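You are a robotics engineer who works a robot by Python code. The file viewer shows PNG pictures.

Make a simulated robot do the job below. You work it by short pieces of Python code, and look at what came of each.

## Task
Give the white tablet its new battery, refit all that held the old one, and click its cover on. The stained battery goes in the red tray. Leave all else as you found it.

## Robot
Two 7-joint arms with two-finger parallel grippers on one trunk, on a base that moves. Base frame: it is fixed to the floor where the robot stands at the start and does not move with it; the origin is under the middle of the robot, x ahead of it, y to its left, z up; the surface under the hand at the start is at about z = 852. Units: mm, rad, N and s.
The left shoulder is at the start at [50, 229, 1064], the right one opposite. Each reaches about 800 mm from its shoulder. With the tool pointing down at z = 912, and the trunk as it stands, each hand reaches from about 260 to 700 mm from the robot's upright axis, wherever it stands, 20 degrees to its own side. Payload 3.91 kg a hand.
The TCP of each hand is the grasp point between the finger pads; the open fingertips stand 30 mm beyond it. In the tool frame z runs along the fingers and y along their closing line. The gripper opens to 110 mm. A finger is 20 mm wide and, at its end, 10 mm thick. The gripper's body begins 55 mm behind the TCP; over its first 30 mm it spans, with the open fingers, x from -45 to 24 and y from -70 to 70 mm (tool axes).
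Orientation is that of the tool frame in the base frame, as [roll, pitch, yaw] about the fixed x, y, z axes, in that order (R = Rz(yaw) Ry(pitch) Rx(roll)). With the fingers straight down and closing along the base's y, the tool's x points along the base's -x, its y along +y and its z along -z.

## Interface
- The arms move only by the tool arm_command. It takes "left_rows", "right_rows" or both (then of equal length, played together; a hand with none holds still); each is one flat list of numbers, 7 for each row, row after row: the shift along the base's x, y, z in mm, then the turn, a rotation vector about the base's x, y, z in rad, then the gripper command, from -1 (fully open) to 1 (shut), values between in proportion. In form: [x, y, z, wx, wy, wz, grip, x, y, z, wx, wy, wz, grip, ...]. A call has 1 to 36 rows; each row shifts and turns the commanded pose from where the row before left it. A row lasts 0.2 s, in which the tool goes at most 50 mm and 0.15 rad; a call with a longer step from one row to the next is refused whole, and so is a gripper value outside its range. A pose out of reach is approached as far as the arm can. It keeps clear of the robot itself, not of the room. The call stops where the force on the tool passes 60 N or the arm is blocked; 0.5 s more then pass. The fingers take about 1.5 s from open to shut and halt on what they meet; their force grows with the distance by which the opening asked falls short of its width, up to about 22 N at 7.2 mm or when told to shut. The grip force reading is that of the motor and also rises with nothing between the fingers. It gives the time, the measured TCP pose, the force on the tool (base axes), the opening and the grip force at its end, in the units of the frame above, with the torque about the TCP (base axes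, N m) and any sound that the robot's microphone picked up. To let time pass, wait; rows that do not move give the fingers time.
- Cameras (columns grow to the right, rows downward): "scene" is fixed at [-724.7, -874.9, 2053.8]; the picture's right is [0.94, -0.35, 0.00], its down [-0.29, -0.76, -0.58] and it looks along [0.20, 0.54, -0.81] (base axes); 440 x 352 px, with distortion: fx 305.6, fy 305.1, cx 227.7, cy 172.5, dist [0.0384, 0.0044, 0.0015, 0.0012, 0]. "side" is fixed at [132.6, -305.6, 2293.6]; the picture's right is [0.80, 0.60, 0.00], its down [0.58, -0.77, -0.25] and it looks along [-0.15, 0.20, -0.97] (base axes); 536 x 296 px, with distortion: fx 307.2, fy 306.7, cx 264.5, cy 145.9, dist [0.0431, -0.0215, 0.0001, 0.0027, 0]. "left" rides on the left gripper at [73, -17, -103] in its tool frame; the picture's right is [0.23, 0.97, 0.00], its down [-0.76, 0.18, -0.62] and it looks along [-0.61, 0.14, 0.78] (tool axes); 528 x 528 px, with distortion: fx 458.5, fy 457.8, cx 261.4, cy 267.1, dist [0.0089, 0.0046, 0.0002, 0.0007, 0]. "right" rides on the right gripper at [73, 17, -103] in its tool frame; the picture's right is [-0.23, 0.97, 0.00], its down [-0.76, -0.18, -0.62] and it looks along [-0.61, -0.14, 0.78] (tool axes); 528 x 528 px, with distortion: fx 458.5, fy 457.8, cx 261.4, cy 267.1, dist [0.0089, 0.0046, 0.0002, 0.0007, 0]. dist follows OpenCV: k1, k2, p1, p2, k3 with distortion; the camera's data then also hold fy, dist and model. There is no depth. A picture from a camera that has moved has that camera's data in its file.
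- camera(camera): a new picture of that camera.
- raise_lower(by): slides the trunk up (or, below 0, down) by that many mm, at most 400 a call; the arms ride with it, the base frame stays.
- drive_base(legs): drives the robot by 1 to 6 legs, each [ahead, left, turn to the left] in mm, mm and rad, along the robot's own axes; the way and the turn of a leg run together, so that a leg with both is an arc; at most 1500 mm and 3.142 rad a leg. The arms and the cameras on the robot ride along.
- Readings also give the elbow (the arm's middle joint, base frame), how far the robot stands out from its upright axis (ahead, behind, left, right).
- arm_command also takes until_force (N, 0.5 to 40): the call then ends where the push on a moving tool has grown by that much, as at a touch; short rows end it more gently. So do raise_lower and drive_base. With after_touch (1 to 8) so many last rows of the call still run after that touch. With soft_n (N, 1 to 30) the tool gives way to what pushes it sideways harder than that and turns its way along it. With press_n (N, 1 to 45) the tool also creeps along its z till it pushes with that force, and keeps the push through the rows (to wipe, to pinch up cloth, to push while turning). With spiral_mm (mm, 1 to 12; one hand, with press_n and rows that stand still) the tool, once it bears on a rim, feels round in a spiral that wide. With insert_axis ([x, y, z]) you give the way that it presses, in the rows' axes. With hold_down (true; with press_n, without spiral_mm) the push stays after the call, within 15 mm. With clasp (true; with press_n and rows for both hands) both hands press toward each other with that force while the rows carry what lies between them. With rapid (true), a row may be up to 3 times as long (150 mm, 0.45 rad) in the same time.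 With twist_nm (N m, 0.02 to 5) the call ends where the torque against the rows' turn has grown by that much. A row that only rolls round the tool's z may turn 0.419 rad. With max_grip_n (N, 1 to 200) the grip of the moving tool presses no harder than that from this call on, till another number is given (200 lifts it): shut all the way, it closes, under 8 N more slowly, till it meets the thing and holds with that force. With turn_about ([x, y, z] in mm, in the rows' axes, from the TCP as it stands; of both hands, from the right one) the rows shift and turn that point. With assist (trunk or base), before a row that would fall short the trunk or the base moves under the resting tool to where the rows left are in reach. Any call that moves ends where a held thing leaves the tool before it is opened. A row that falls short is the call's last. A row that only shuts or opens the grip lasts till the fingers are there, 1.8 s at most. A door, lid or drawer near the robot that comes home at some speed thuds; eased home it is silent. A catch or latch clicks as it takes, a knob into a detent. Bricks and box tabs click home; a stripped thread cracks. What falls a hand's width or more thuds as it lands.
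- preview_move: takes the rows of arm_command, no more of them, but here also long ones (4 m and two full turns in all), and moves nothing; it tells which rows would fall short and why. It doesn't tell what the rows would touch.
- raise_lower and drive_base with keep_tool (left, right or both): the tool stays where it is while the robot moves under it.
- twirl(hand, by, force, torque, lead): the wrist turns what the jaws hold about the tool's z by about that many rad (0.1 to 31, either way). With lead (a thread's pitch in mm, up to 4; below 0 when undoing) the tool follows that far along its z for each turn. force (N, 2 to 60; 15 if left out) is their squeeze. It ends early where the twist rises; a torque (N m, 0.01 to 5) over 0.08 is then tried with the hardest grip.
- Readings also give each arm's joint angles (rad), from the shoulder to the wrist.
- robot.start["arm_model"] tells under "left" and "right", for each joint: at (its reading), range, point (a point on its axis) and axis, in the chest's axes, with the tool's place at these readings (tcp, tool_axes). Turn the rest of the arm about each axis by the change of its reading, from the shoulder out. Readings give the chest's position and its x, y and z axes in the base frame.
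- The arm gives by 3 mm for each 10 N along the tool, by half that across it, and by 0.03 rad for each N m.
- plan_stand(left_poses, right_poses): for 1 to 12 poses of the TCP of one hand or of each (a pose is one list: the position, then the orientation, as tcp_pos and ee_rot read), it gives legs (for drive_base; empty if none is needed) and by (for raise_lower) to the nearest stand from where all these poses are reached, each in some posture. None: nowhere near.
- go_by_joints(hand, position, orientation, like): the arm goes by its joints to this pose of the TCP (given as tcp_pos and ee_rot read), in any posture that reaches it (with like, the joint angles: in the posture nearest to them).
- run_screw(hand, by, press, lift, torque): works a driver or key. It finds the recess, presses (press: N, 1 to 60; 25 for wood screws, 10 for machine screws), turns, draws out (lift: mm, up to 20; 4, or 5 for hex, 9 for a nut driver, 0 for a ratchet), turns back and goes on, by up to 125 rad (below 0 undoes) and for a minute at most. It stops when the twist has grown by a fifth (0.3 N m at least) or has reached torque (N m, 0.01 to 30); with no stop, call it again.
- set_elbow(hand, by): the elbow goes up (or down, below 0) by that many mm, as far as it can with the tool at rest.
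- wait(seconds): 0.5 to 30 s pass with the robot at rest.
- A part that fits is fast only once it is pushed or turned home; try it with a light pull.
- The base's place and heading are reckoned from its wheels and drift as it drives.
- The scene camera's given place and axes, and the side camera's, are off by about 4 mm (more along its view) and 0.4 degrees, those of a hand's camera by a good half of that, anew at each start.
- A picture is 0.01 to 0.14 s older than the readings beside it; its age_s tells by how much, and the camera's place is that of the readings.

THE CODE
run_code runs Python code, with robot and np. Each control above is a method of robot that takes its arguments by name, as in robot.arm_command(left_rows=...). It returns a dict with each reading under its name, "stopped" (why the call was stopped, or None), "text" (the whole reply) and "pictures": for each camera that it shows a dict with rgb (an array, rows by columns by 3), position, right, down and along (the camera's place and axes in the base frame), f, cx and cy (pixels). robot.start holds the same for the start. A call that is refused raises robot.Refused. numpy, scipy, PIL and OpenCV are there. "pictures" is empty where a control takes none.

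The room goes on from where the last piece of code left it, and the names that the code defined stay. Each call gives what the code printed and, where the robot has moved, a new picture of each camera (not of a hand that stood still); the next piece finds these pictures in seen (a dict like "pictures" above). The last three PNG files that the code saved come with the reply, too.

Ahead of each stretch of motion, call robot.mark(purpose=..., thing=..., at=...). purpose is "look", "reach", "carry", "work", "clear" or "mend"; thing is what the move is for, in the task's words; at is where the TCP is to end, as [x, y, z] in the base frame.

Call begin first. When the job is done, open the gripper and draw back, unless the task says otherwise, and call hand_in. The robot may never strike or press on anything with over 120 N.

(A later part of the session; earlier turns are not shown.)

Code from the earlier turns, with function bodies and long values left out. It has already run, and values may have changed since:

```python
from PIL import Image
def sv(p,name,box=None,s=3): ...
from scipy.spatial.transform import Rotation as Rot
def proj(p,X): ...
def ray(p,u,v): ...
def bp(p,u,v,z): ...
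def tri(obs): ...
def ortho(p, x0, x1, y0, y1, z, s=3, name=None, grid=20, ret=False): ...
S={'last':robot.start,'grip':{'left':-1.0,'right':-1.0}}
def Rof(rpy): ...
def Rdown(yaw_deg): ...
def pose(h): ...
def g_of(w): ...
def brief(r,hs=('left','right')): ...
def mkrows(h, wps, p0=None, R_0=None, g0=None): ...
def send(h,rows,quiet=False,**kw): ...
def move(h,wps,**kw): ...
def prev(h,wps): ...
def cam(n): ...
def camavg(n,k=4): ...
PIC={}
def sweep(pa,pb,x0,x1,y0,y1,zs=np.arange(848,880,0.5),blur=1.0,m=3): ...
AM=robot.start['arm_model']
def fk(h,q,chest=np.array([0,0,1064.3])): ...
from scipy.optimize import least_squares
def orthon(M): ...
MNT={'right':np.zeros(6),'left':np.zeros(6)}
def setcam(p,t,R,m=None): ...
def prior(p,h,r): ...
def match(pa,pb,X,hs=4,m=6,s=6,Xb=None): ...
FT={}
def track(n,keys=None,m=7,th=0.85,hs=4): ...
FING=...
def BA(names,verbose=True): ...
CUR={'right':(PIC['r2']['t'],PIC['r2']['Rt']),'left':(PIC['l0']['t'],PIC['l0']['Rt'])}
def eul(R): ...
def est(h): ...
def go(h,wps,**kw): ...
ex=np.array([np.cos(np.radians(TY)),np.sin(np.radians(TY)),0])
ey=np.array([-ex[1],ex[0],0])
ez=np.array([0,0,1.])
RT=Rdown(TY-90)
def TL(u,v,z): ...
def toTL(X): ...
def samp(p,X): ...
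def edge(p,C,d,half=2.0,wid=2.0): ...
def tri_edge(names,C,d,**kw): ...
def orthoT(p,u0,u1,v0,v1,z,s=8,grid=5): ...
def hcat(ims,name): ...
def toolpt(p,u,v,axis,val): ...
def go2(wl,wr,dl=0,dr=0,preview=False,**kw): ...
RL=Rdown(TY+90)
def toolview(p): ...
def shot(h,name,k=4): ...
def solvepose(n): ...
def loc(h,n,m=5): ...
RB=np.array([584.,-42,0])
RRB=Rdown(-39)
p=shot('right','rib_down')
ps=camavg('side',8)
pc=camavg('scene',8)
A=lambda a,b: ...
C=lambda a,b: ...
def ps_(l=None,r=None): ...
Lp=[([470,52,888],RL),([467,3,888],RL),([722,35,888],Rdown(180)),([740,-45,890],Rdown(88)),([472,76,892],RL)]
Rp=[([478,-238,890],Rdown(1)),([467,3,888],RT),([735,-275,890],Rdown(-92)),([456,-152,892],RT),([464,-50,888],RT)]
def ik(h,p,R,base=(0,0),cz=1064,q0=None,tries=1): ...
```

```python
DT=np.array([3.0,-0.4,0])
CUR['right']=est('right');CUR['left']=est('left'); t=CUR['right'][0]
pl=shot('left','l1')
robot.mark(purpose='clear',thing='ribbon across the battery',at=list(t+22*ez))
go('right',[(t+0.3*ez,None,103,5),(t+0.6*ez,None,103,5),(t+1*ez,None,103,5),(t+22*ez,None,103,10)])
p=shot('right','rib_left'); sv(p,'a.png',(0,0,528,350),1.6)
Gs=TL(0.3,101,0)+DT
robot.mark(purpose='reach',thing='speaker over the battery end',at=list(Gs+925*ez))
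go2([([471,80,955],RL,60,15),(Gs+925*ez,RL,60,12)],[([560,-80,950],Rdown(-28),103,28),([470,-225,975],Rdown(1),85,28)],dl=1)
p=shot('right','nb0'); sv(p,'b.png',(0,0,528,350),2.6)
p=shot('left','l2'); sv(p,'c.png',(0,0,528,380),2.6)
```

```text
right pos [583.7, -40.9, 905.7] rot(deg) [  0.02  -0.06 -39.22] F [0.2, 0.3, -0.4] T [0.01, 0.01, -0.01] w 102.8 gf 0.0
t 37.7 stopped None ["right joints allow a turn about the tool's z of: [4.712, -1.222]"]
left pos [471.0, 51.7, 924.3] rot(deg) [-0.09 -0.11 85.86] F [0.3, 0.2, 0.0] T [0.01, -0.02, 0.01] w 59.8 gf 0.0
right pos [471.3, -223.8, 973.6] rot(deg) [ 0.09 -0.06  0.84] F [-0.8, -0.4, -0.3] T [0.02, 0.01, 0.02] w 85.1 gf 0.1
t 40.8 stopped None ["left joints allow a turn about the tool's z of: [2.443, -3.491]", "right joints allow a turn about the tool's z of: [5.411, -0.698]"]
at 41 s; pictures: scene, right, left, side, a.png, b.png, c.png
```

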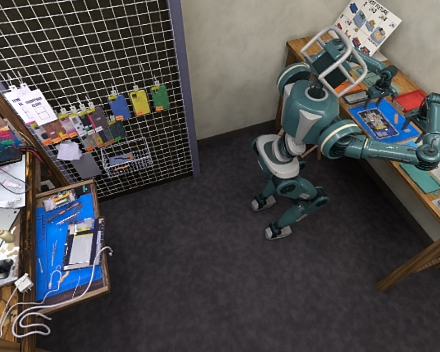

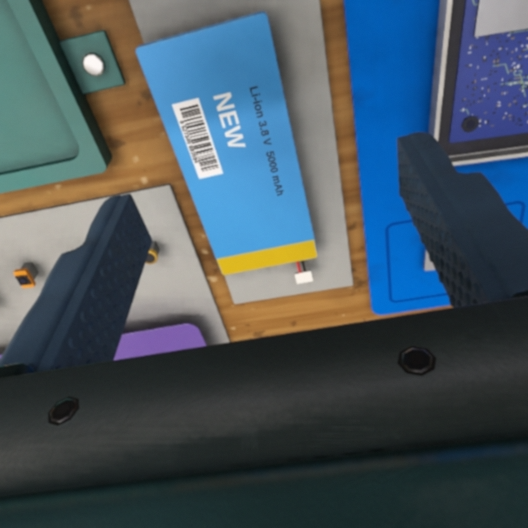

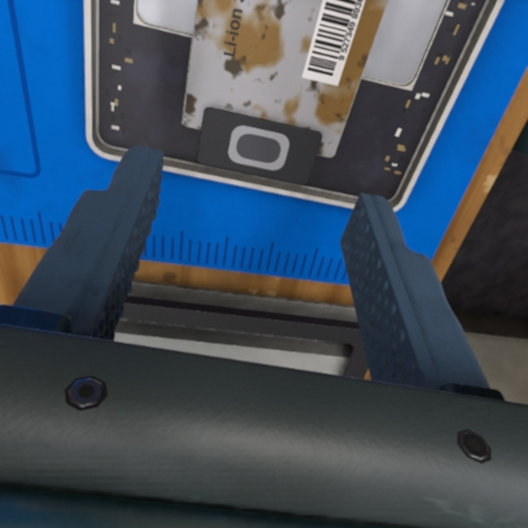

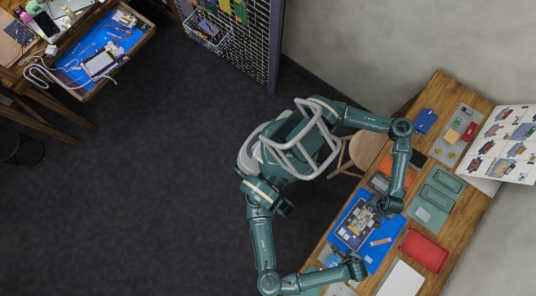

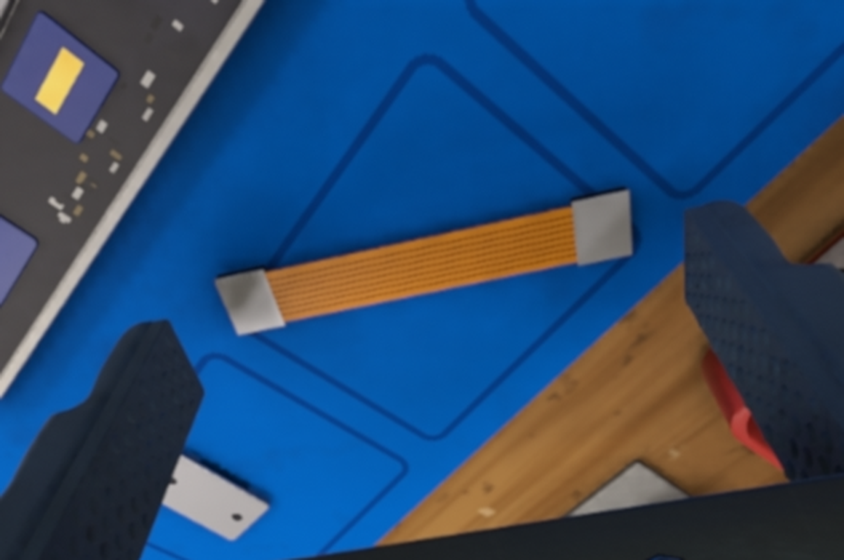

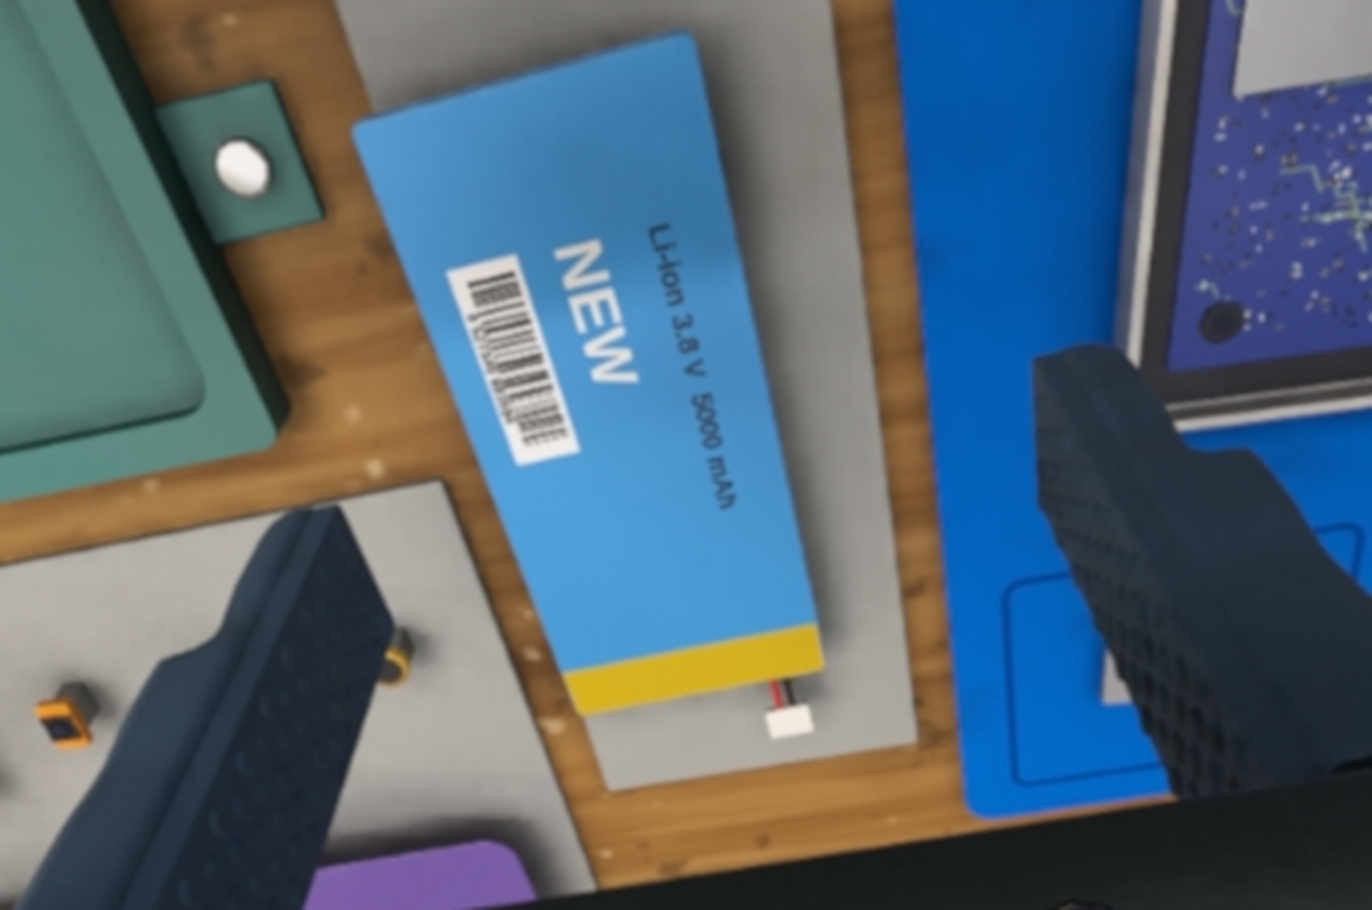

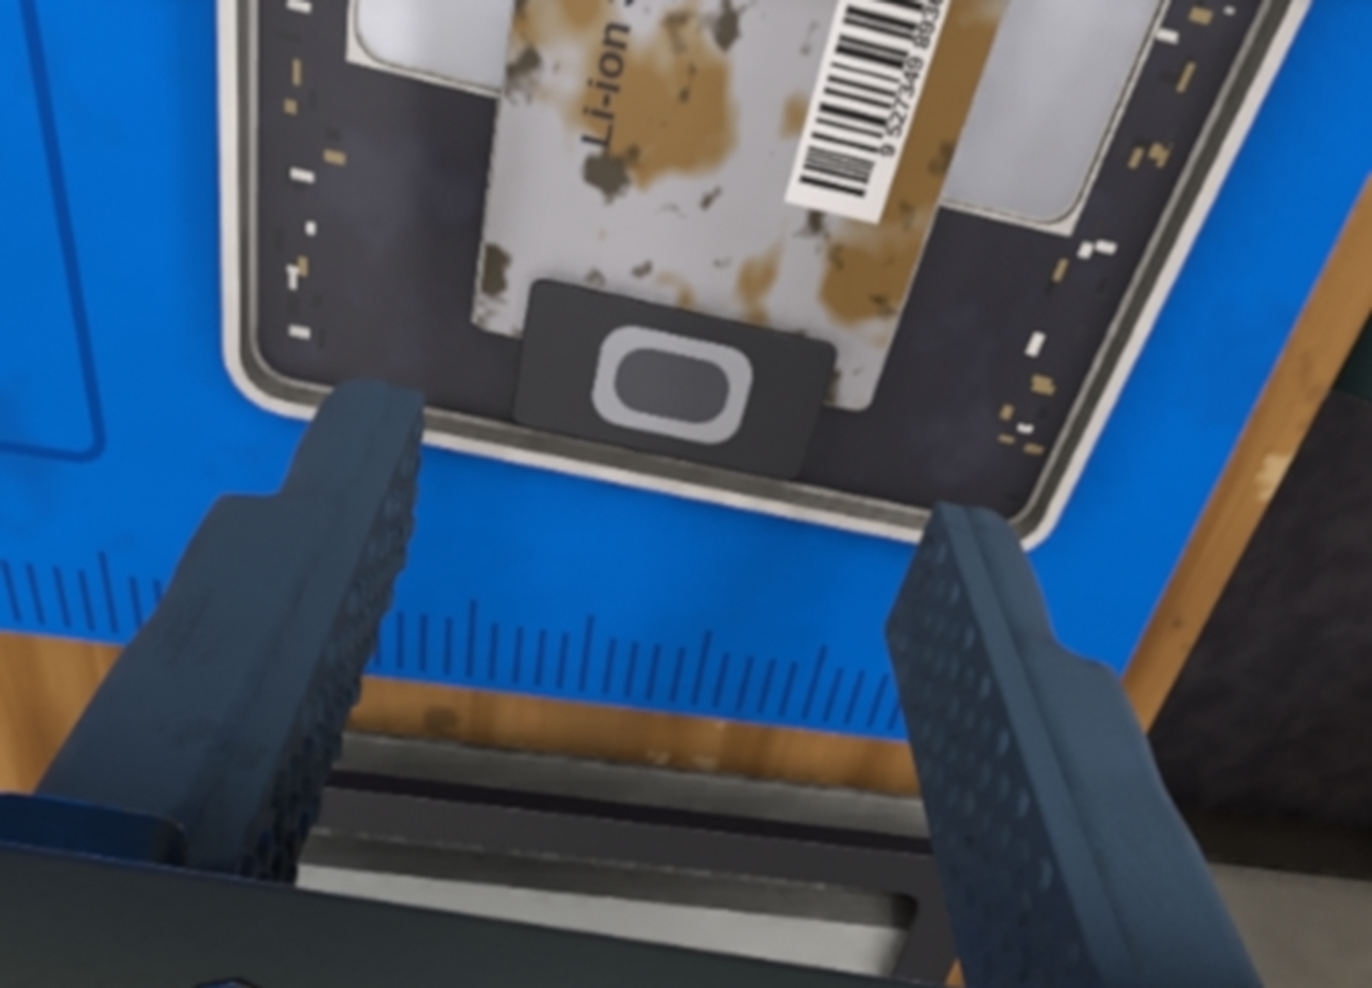

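```python
def crop(n,x,y,w=70,h=90,s=5):
    return Image.fromarray(PIC[n]['rgb'].astype(np.uint8)).crop((x,y,x+w,y+h)).resize((w*s,h*s),Image.LANCZOS)
hcat([crop('l0',30,120),crop('l0',390,190),crop('l2',120,130),crop('l2',320,175)],'a.png')
p=loc('left','l2')
orthoT(p,-70,70,45,130,858,8).save('b.png')
```

```text
l2 loc [467.53  51.72 924.01] TL [ -0.87 100.61 924.01] [-0.08 -0.03 85.89] tablet shift [ 3.  -0.4  0. ] 0.0 0
at 41 s; pictures: a.png, b.png
```

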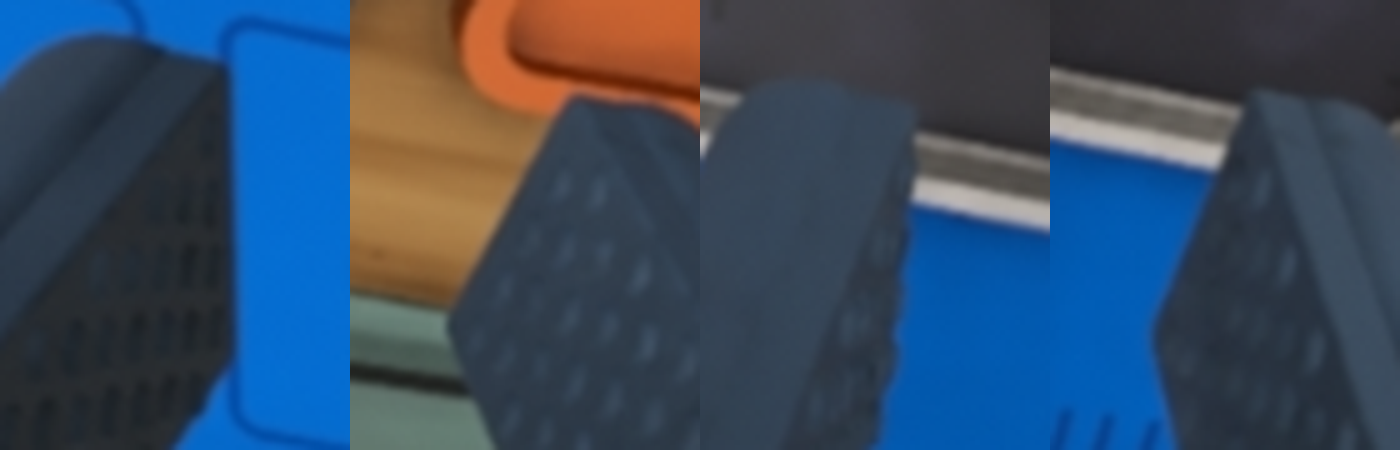

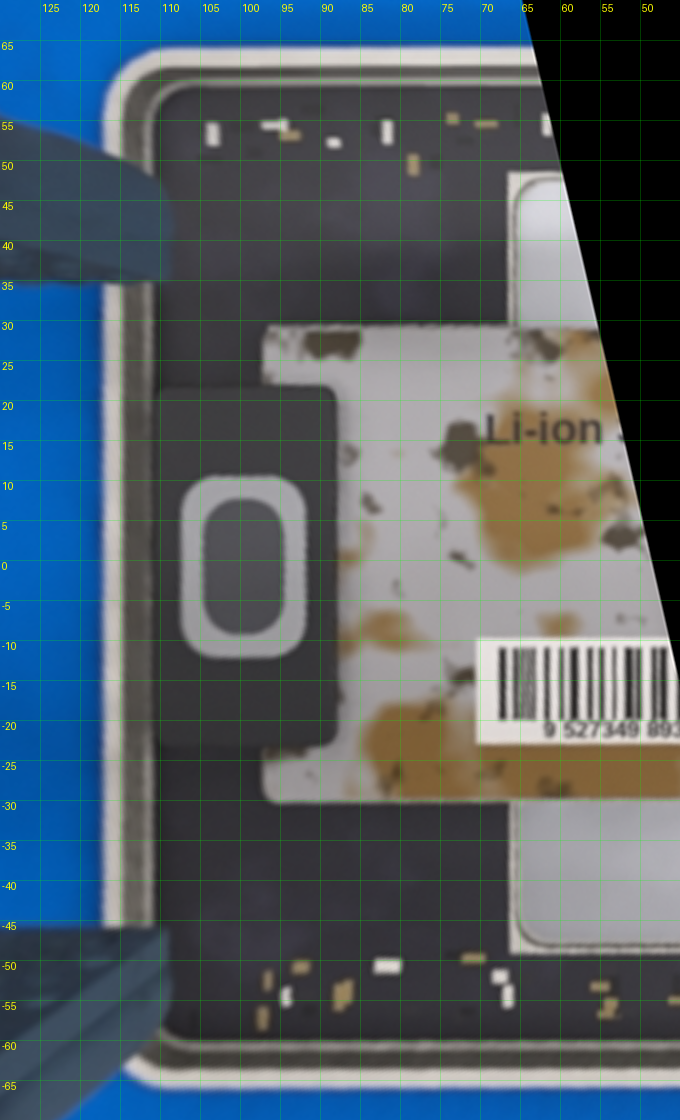

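```python
FING+= [('l0',1,-1,(75.1,132.5)),('l0',1,1,(433.7,208.7)),('l0',-1,1,(408.7,254.3)),('l2',1,-1,(162.7,150.1)),('l2',1,1,(360.3,192.1)),('l2',-1,1,(339.9,241.5))]
def addf(n,d,zp,**kw):
    for k,(u,v,z) in d.items():
        uv=proj(PIC[n],TL(u,v,zp))[0]; FT[k]=dict(X=bp(PIC[n],*uv,z),obs={n:uv},ref=n,**kw)
addf('l2',dict(a1=(53.3,103.5,860),a2=(54,95,860),a3=(52.2,88.3,860),a4=(52,80,860),a5=(55,71,860),a6=(48.5,66.5,860),a7=(-53,67,860),a8=(-50.7,81.7,860),a9=(-54.3,87,860),a10=(-53,94.5,860),a11=(-55,54.5,860),
  ob1=(27,88,863),ob2=(14,72.5,863),ob3=(0,72.5,863),ob4=(-23,70.5,863),ob5=(3,53,863),ob6=(-29.5,97,863),ob7=(-9,82,863),sp1=(8,104,866),sp2=(-9.5,104,866),sp3=(8,95,866),sp4=(-9.5,95,866),sp5=(21.5,88.5,866),sp6=(-23,88.5,866)),858)
p=PIC['l2']; PIC['l2']=setcam(p,p['t']+[0.7,3,-5],p['Rt'])
for k in FT:
    if FT[k]['ref']=='l2': FT[k]['X']=FT[k]['X']+[0.7,3,-5]
FREE=set(['l2','rib_up2','rib2'])
from scipy.sparse import lil_matrix
def BA(names,verbose=None):
    keys=[k for k in FT if sum(n in names for n in FT[k]['obs'])>=2]
    N=len(names)
    def unpack(v):
        m={'right':v[:6],'left':v[6:12]}
        ps={n:setcam(PIC[n],PIC[n]['t0']+v[15+6*i:18+6*i],Rot.from_rotvec(v[18+6*i:21+6*i])*PIC[n]['R0'],m[PIC[n]['h']]) for i,n in enumerate(names)}
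        return m,ps,v[15+6*N:].reshape(-1,3)
    idx={n:[j for j,k in enumerate(keys) if n in FT[k]['obs']] for n in names}
    ob={n:np.array([FT[keys[j]]['obs'][n] for j in idx[n]]) for n in names}
    sg=np.concatenate([[8,8,.6,.001,.001,.02] if n in FREE else [.6,.6,.6,.001,.001,.001] for n in names])
    Z0=np.array([FT[k]['X'][2] for k in keys])
    def rob(e): return np.sign(e)*np.sqrt(2*(np.sqrt(1+e*e)-1))
    def res(v):
        m,ps,X=unpack(v)
        o=[v[:12]/np.tile([2,2,2,.004,.004,.004],2),[v[12]/1,v[13]/0.7,v[14]/2],v[15:15+6*N]/sg,(X[:,2]-Z0)/20]
        for n in names:
            if idx[n]: o.append(rob((proj(ps[n],X[idx[n]])-ob[n]).ravel()/0.25))
        for n,a,b,uv in FING:
            if n in names:
                p=ps[n]; o.append((proj(p,p['t']+p['Rt'].apply([a*(10+v[12]),b*(p['w']/2+v[13]),30+v[14]]))[0]-uv)/0.6)
        return np.concatenate(o)
    v=np.concatenate([MNT['right'],MNT['left'],np.zeros(3)]+[np.concatenate([PIC[n]['t']-PIC[n]['t0'],(PIC[n]['Rt']*PIC[n]['R0'].inv()).as_rotvec()]) for n in names]+[FT[k]['X'] for k in keys])
    s=least_squares(res,v,x_scale='jac',max_nfev=25); m,ps,X=unpack(s.x)
    MNT.update({h:m[h].copy() for h in m}); PIC.update(ps)
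    for k,x in zip(keys,X): FT[k]['X']=x.copy()
    print('cost',s.cost,'mount',{h:np.round(m[h],4) for h in m},'finger',s.x[12:15])
    for i,n in enumerate(names): print(n,np.round(ps[n]['t'],2),eul(ps[n]['Rt']),np.round(s.x[15+6*i:18+6*i],2),len(idx[n]))
    for k in keys:
        if verbose and k.startswith(verbose): print(k,toTL(FT[k]['X']),{n:round(float(np.linalg.norm(proj(PIC[n],FT[k]['X'])[0]-uv)),1) for n,uv in FT[k]['obs'].items() if n in names})
    print(np.round(res(s.x)[-2*len(FING):]*.6,1))
new=[k for k in FT if FT[k]['ref']=='l2']
print(track('l2',m=4,th=.8),[track(n,new,m=4,th=.8) for n in['r1','l0','rib0']])
BA(['r0','r1','r2','l0','r3','r4','rib0','l2'],('a','ob','sp','hole','s1','rc','st'))
```

```text
2 [9, 8, 1]
cost 56.29434103560543 mount {'right': array([ 0.3937, -1.0244, -1.685 ,  0.0008, -0.0014, -0.002 ]), 'left': array([-0.8297,  1.3169,  3.6162, -0.0002,  0.0015, -0.0007])} finger [-0.44118716  1.1980357  -1.12130207]
r0 [ 374.53 -181.51 1089.82] [-0.01 -0.    0.02] [-0.03 -0.64 -0.04] 31
r1 [429.37 -60.75 982.61] [-0.14 -0.07 -4.  ] [ 0.49  0.07 -0.61] 51
r2 [474.6  -79.62 947.2 ] [  0.16   0.04 -93.91] [-0.3   0.04  0.27] 30
l0 [ 494.02  112.32 1044.22] [-0.01 -0.01 -0.01] [-0.15 -0.   -0.11] 14
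r3 [478.86 -95.58 895.24] [  0.16   0.04 -93.97] [-0.08 -0.19  0.53] 19
r4 [479.66 -93.47 888.9 ] [  0.12   0.06 -93.96] [0.14 0.03 0.13] 18
rib0 [461.28 -48.3  896.59] [ -0.29   0.1  -94.35] [-0.06  0.68 -0.28] 24
l2 [468.31  53.24 924.05] [-0.08 -0.03 85.62] [-2.23  1.92  0.03] 19
hole1 [ 32.22 -45.39 861.51] {'r1': 0.0, 'r0': 0.2, 'r2': 0.0, 'r3': 0.0, 'r4': 0.1}
hole2 [ 10.22 -45.48 861.44] {'r1': 0.0, 'r0': 0.1, 'r2': 0.0, 'r3': 0.0, 'r4': 0.1}
st1 [-13.69 -13.03 859.75] {'r1': 0.1, 'r0': 0.0, 'r2': 0.1, 'r3': 0.0, 'r4': 0.1, 'rib0': 0.1}
st2 [-25.87  20.69 859.66] {'r1': 0.0, 'r0': 0.2, 'r2': 0.1, 'rib0': 0.1}
st3 [ 23.28   9.81 859.71] {'r1': 0.1, 'r2': 0.2, 'rib0': 0.2}
s1 [-48.38  21.83 856.61] {'r1': 0.1, 'r0': 0.1, 'r2': 0.0, 'rib0': 0.1}
s10 [ 53.71  62.83 856.6 ] {'r1': 0.0, 'l0': 0.0}
rc3 [ 49.32  34.52 856.35] {'r1': 0.1, 'l0': 0.1}
rc4 [ 48.85  69.59 856.94] {'r1': 0.0, 'l0': 0.2, 'l2': 0.1}
a1 [ 53.97 105.92 856.98] {'l2': 0.0, 'l0': 0.1}
a2 [ 54.65  97.46 856.94] {'l2': 0.0, 'l0': 0.0}
a3 [ 52.9   90.85 856.75] {'l2': 0.0, 'l0': 0.0}
a4 [ 52.67  82.53 856.83] {'l2': 0.0, 'l0': 0.1}
a5 [ 55.64  73.55 856.76] {'l2': 0.1, 'l0': 0.1}
a6 [ 49.15  69.08 856.79] {'l2': 0.0, 'r1': 0.1, 'l0': 0.0}
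a11 [-54.28  57.27 856.29] {'l2': 0.0, 'rib0': 0.0}
ob1 [ 27.44  89.34 860.03] {'l2': 0.1, 'l0': 0.1}
ob4 [-21.54  72.35 859.65] {'l2': 0.0, 'r1': 0.0}
ob6 [-27.88  98.37 859.59] {'l2': 0.0, 'r1': 0.1}
ob7 [ -7.79  83.57 859.81] {'l2': 0.0, 'r1': 0.0}
sp1 [  8.95 104.3  861.59] {'l2': 0.0, 'r1': 0.0}
sp2 [ -8.01 104.36 861.43] {'l2': 0.0, 'r1': 0.0}
sp3 [  8.94  95.55 861.61] {'l2': 0.0, 'r1': 0.0}
sp4 [ -8.03  95.63 861.42] {'l2': 0.0, 'r1': 0.0}
sp5 [ 22.1   89.69 860.49] {'l2': 0.1, 'l0': 0.2}
sp6 [-21.4   89.81 860.14] {'l2': 0.0, 'r1': 0.0}
[-0.5  0.1  0.3  0.3 -0.4 -0.   0.1 -0.2  0.4  0.2  0.4 -0.3  0.  -0.5
 -0.  -0.3 -0.  -0.   0.1  0.7 -0.1  0.7  0.2 -0.6]
at 41 s; pictures: none, as the robot has not moved
```

```python
for k in ['hole1','hole2','pl1','pl2','pl3','pn1','pn2','pn3','pn4','pf1','pf3','pf4']: FT[k]['off']=True
for k,z in dict(a7=856.6,a8=856.6,a9=856.6,a10=856.6,ob2=859.8,ob3=859.8,ob5=859.8).items(): FT[k]['X']=bp(PIC['l2'],*FT[k]['obs']['l2'],z)
for k,z in dict(st4=859.75,bc2=859.75,s6=856.6,s11=856.6,s12=856.6,rc1=856.6,rc2=856.6).items():
    if sum(n in FT[k]['obs'] for n in ['r0','r1','r2','l0','r3','r4','rib0','l2'])<2: FT[k]['X']=bp(PIC['r1'],*FT[k]['obs']['r1'],z)
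orthoT(PIC['l2'],-70,70,75,130,861.5,8).save('a.png')
print(toTL(edge(PIC['l2'],TL(-30,115.3,862.2),ey,half=1.2)),toTL(edge(PIC['l2'],TL(-30,117.5,862.2),ey,half=1.2)))
CUR['left']=(PIC['l2']['t'],PIC['l2']['Rt']); DT=np.array([2.3,-1.8,0])
RS=Rot.from_rotvec(-np.radians(12)*ex)*RL
Gs=TL(0.45,108.4,0)
robot.mark(purpose='reach',thing='speaker over the battery end',at=list(Gs+DT+898*ez))
go('left',[(Gs+905*ez,RS,52,7),(Gs+898*ez,RS,52,4)])
p=loc('left','l3')
orthoT(p,-70,70,55,130,861.5,8).save('b.png')
```

```text
[-30.  114.4 862.2] [-30.   116.65 862.2 ]
left pos [473.1, 58.0, 899.6] rot(deg) [ 0.09 12.03 86.38] F [0.1, 0.6, -0.7] T [-0.03, -0.01, -0.01] w 52.0 gf 0.1
t 42.3 stopped None ["left joints allow a turn about the tool's z of: [2.443, -4.014]"]
l3 loc [470.29  58.83 898.41] TL [  1.37 107.89 898.41] [ 0.12 12.05 86.11] tablet shift [ 2.67 -1.1   0.59] 0.3 (28, 28, 0.13)
at 42 s; pictures: scene, left, side, a.png, b.png
```

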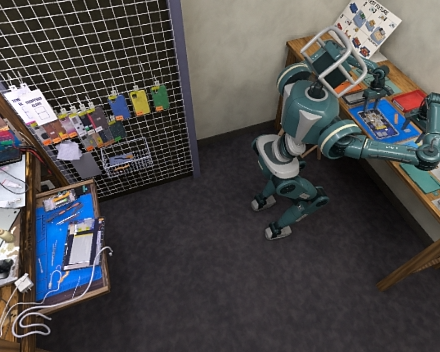

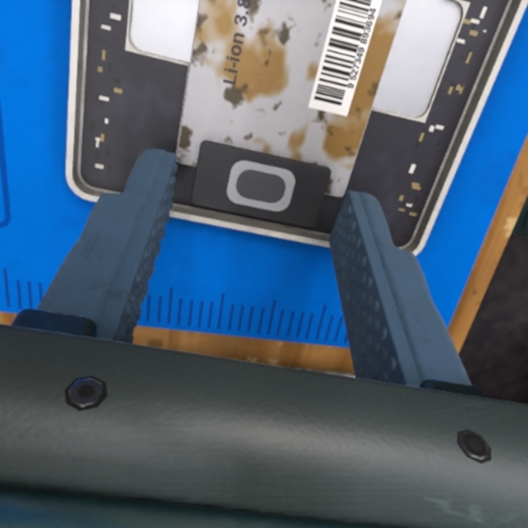

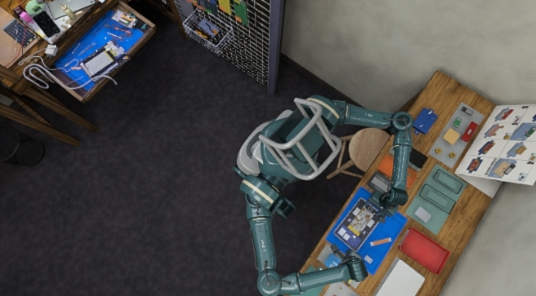

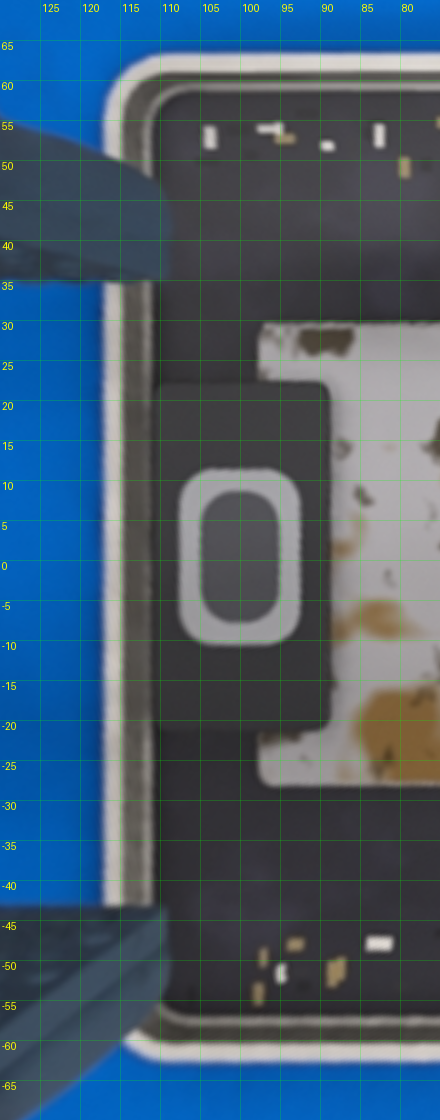

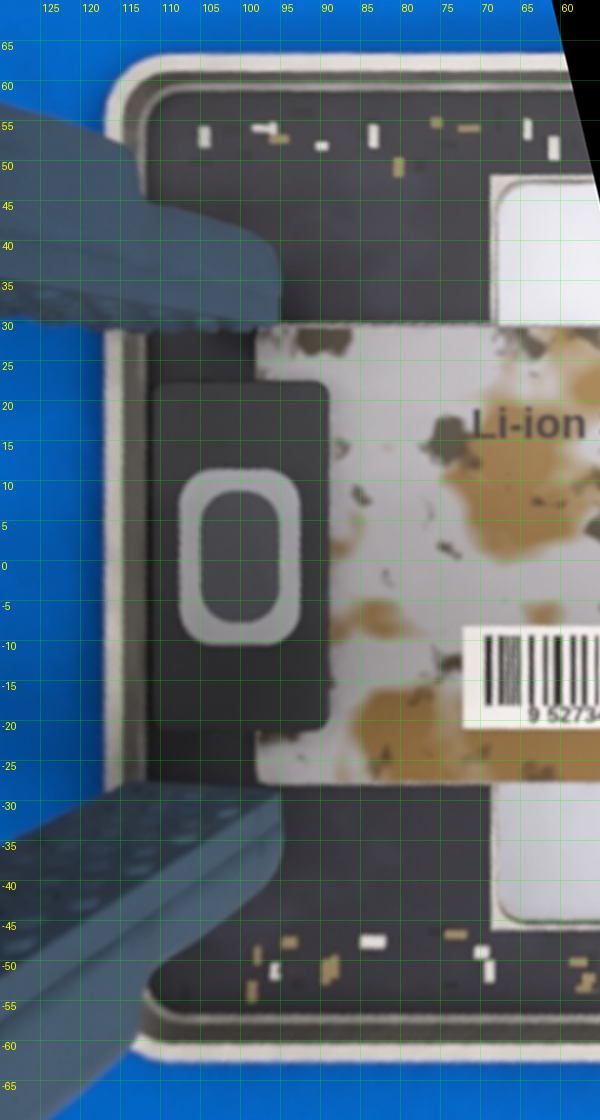

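```python
Gs=TL(0.55,107.8,0)
robot.mark(purpose='reach',thing='speaker over the battery end',at=list(Gs+DT+889*ez))
go('left',[(Gs+894*ez,None,None,2),(Gs+886*ez,None,None,0.9)],until_force=2.5)
p=loc('left','l4')
if p['t'][2]<890.5:
    d=((Gs-p['t'])@ex)*ex
    send('left',[[d[0],d[1],0.3,0,0,0,g_of(48)],[0,0,0,0,0,0,g_of(44)],[0,0,0,0,0,0,g_of(40)],[0,0,0,0,0,0,g_of(33)],[0,0,0,0,0,0,g_of(33)]])
    p=loc('left','spk_grip')
orthoT(p,-70,70,55,130,861.5,8).save('b.png')
```

```text
left pos [472.1, 58.0, 888.1] rot(deg) [ 0.09 12.03 86.38] F [0.6, -0.5, -0.2] T [-0.01, 0.01, 0.04] w 52.0 gf 0.2
t 45.3 stopped stopped in row 12 (left hand): the force on the tool changed by as much as was asked; the commanded pose now lies on the row's line, as far along as the tool got ["left joints allow a turn about the tool's z of: [2.443, -4.014]", "stopped in row 12 (left hand): the force on the tool changed by as much as was asked; the commanded pose now lies on the row's line, as far along as the tool got"]
l4 loc [469.62  58.64 887.25] TL [  0.71 107.66 887.25] [ 0.06 12.   86.09] tablet shift [ 2.93 -0.67  0.85] 0.25 (27, 27, 0.13)
left pos [471.7, 57.9, 887.7] rot(deg) [-0.03 11.92 86.38] F [0.8, -0.4, 0.0] T [-0.01, 0.01, -0.02] w 43.1 gf 21.1
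t 46.8 stopped None ["left joints allow a turn about the tool's z of: [2.443, -4.014]"]
spk_grip loc [469.17  58.08 887.39] TL [  0.31 107.07 887.39] [-0.01 11.98 85.99] tablet shift [ 2.32 -1.02  0.83] 0.42 (27, 27, 0.14)
at 47 s; pictures: scene, left, side, b.png
```

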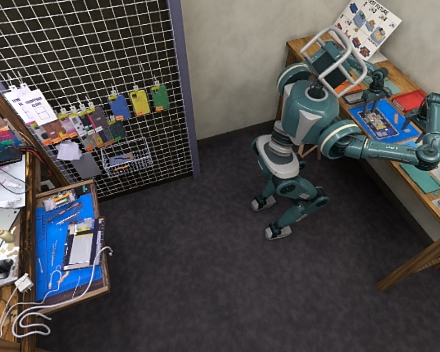

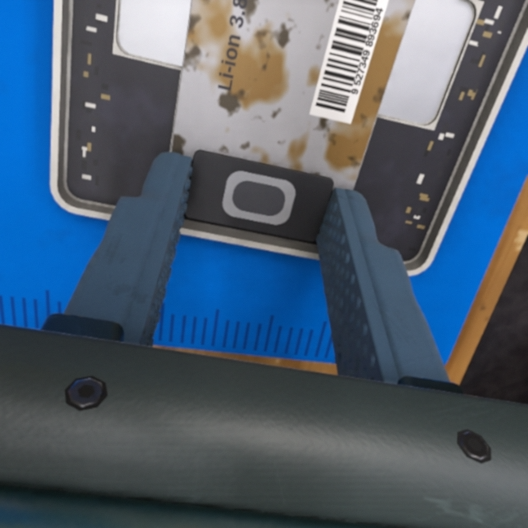

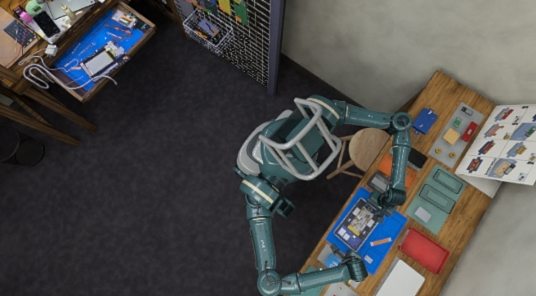

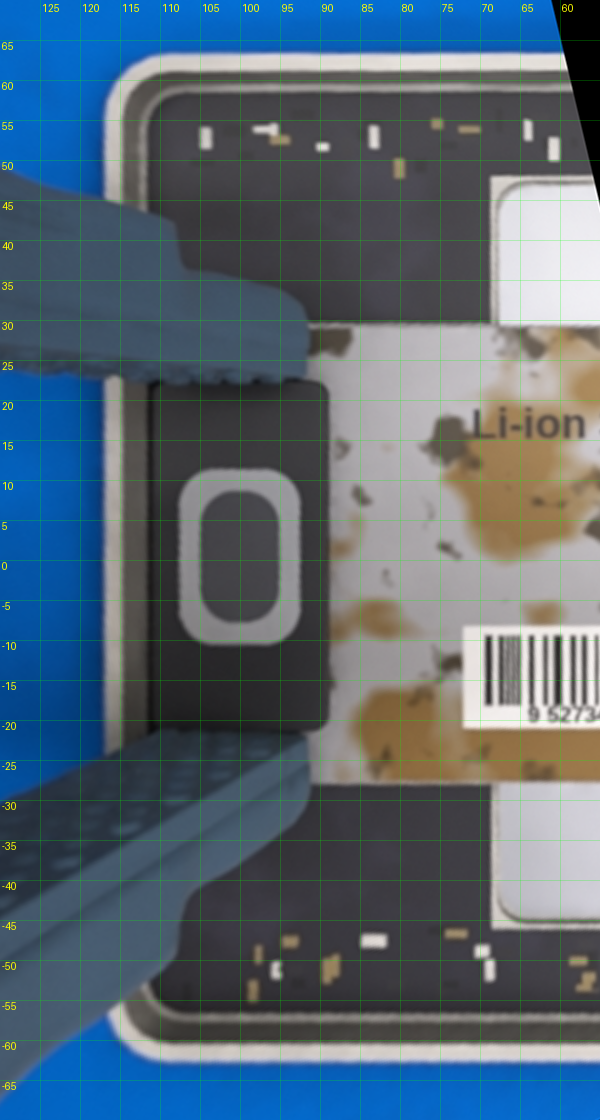

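```python
for k in FT:
    if k.startswith('sp'): FT[k]['off']=True
DT=np.array([2.6,-1.0,0])
robot.mark(purpose='work',thing='speaker over the battery end',at=list(CUR['left'][0]+DT+8*ez))
g=S['grip']['left']
send('left',[[0,0,1,0,0,0,g]]*4+[[0,0,2,0,0,0,g]]*2,until_force=12)
p=loc('left','spk_up')
sv(p,'b.png',(0,0,528,350),2.6)
```

```text
left pos [470.7, 57.3, 894.4] rot(deg) [ 0.21 11.8  86.32] F [-0.3, 0.0, -2.6] T [0.17, -0.04, 0.02] w 43.1 gf 20.5
t 48.4 stopped None ["left joints allow a turn about the tool's z of: [2.443, -4.014]"]
spk_up loc [469.38  57.81 888.97] TL [  0.54 106.81 888.97] [ 0.2  11.74 85.96] tablet shift [ 2.17 -0.54  6.2 ] 0.46 (16, 21, 0.54)
at 48 s; pictures: scene, left, side, b.png
```

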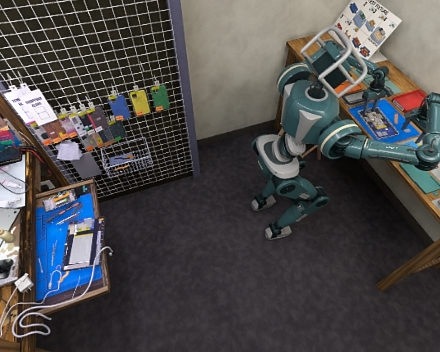

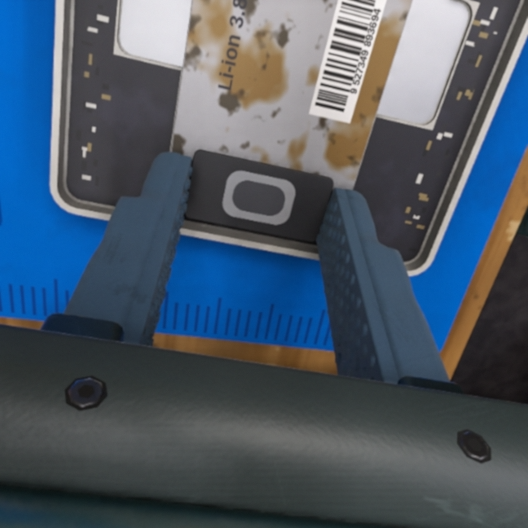

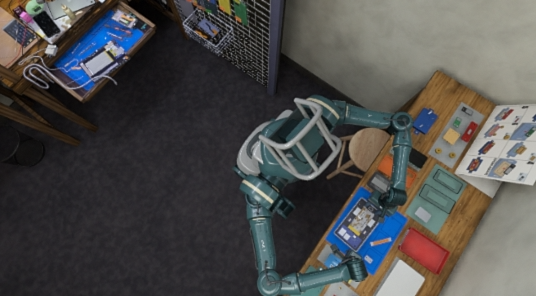

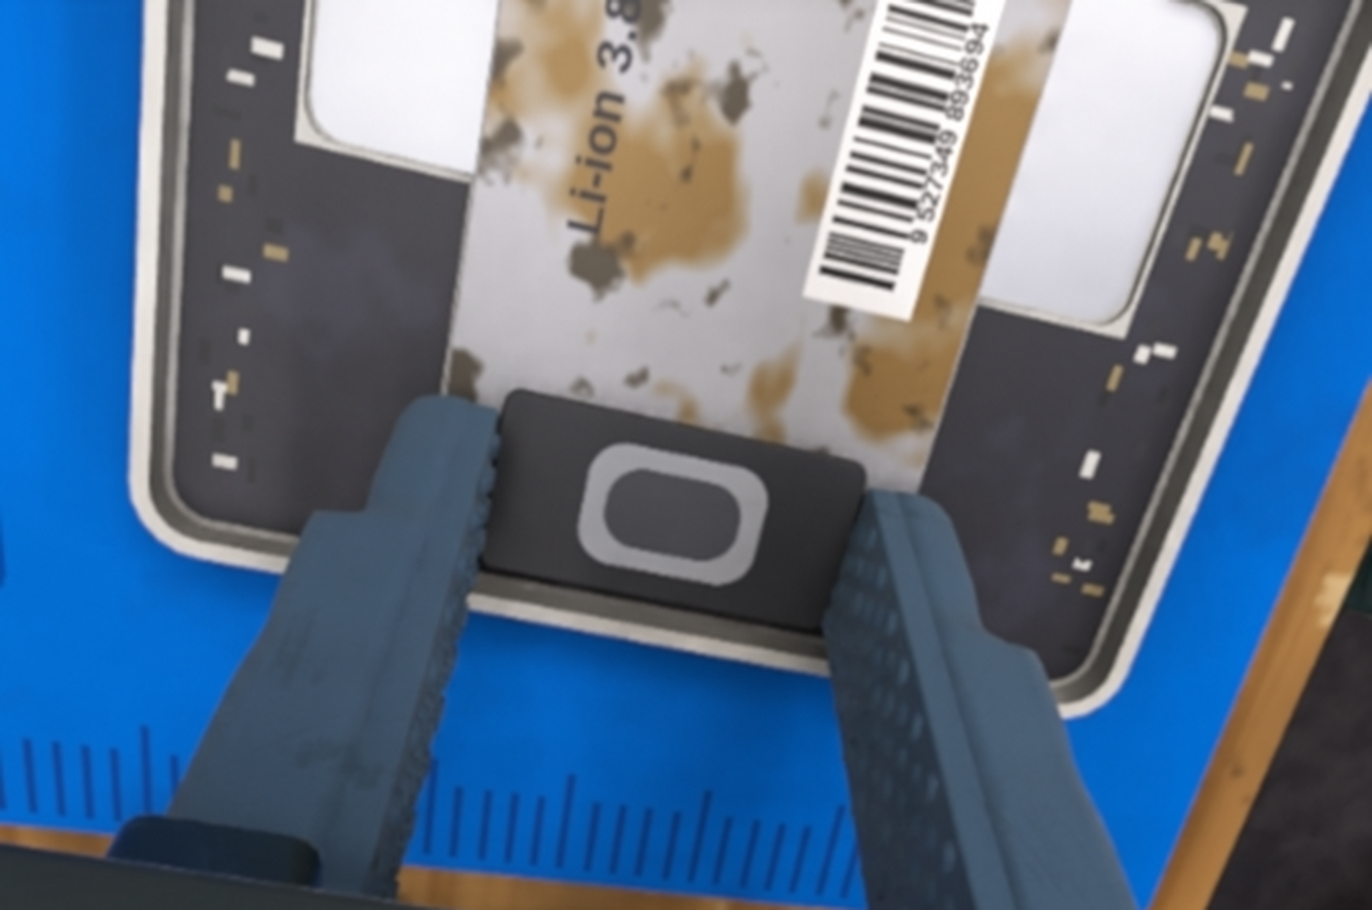

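```python
RH=Rot.from_rotvec(np.radians(38)*ex)*Rdown(-79)
Gh=TL(-45,-30.2,0)+DT
CUR['right']=est('right');CUR['left']=est('left'); tl=CUR['left'][0]
wl=[(tl-7.5*ez,None,None,1.5)]; wr=[(Gh+[4,-14,918],RH,0,14),(Gh+897*ez,RH,0,7)]
go2(wl,wr,preview=True); print(ik('right',Gh+897*ez,RH))
robot.mark(purpose='reach',thing='white tablet, to hold it down',at=list(Gh+897*ez))
r=go2(wl,wr); print(r['right_joint angles'],r['right_elbow'])
p=loc('left','l5'); p=loc('right','h0')
sv(p,'b.png',(0,0,528,350),2.6)
sv(camavg('side'),'a.png',(300,170,430,290),8)
```

```text
15 every row is in reach
(0.0, array([ 1.59,  0.88, -1.65,  2.01, -1.3 ,  0.9 , -0.74]))
left pos [470.0, 56.9, 889.5] rot(deg) [ 0.09 12.03 86.38] F [1.1, -0.4, 2.0] T [-0.03, -0.03, 0.0] w 43.1 gf 20.2
right pos [415.8, -78.4, 896.3] rot(deg) [ 11.66  36.55 -75.21] F [0.5, 0.1, 0.6] T [0.03, -0.01, -0.03] w 0.1 gf 17.1
t 51.8 stopped None ["left joints allow a turn about the tool's z of: [2.443, -4.014]", "right joints allow a turn about the tool's z of: [4.363, -2.269]", 'heard: pop']
[1.587, 0.888, -1.642, 2.016, -1.3, 0.904, -0.744] [258.9, -455.7, 1064.4]
l5 loc [468.53  58.26 888.44] TL [ -0.34 107.21 888.44] [ 0.15 12.1  85.88] tablet shift [ 2.22 -0.57  0.88] 0.55 (21, 21, 0.17)
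h0 loc [412.47 -77.73 897.42] TL [-46.66 -32.4  897.42] [ 11.6   36.47 -75.6 ] tablet shift [ 3.33 -0.27 -0.02] 0.42 (13, 14, 0.19)
at 52 s; pictures: scene, right, left, side, b.png, a.png
```

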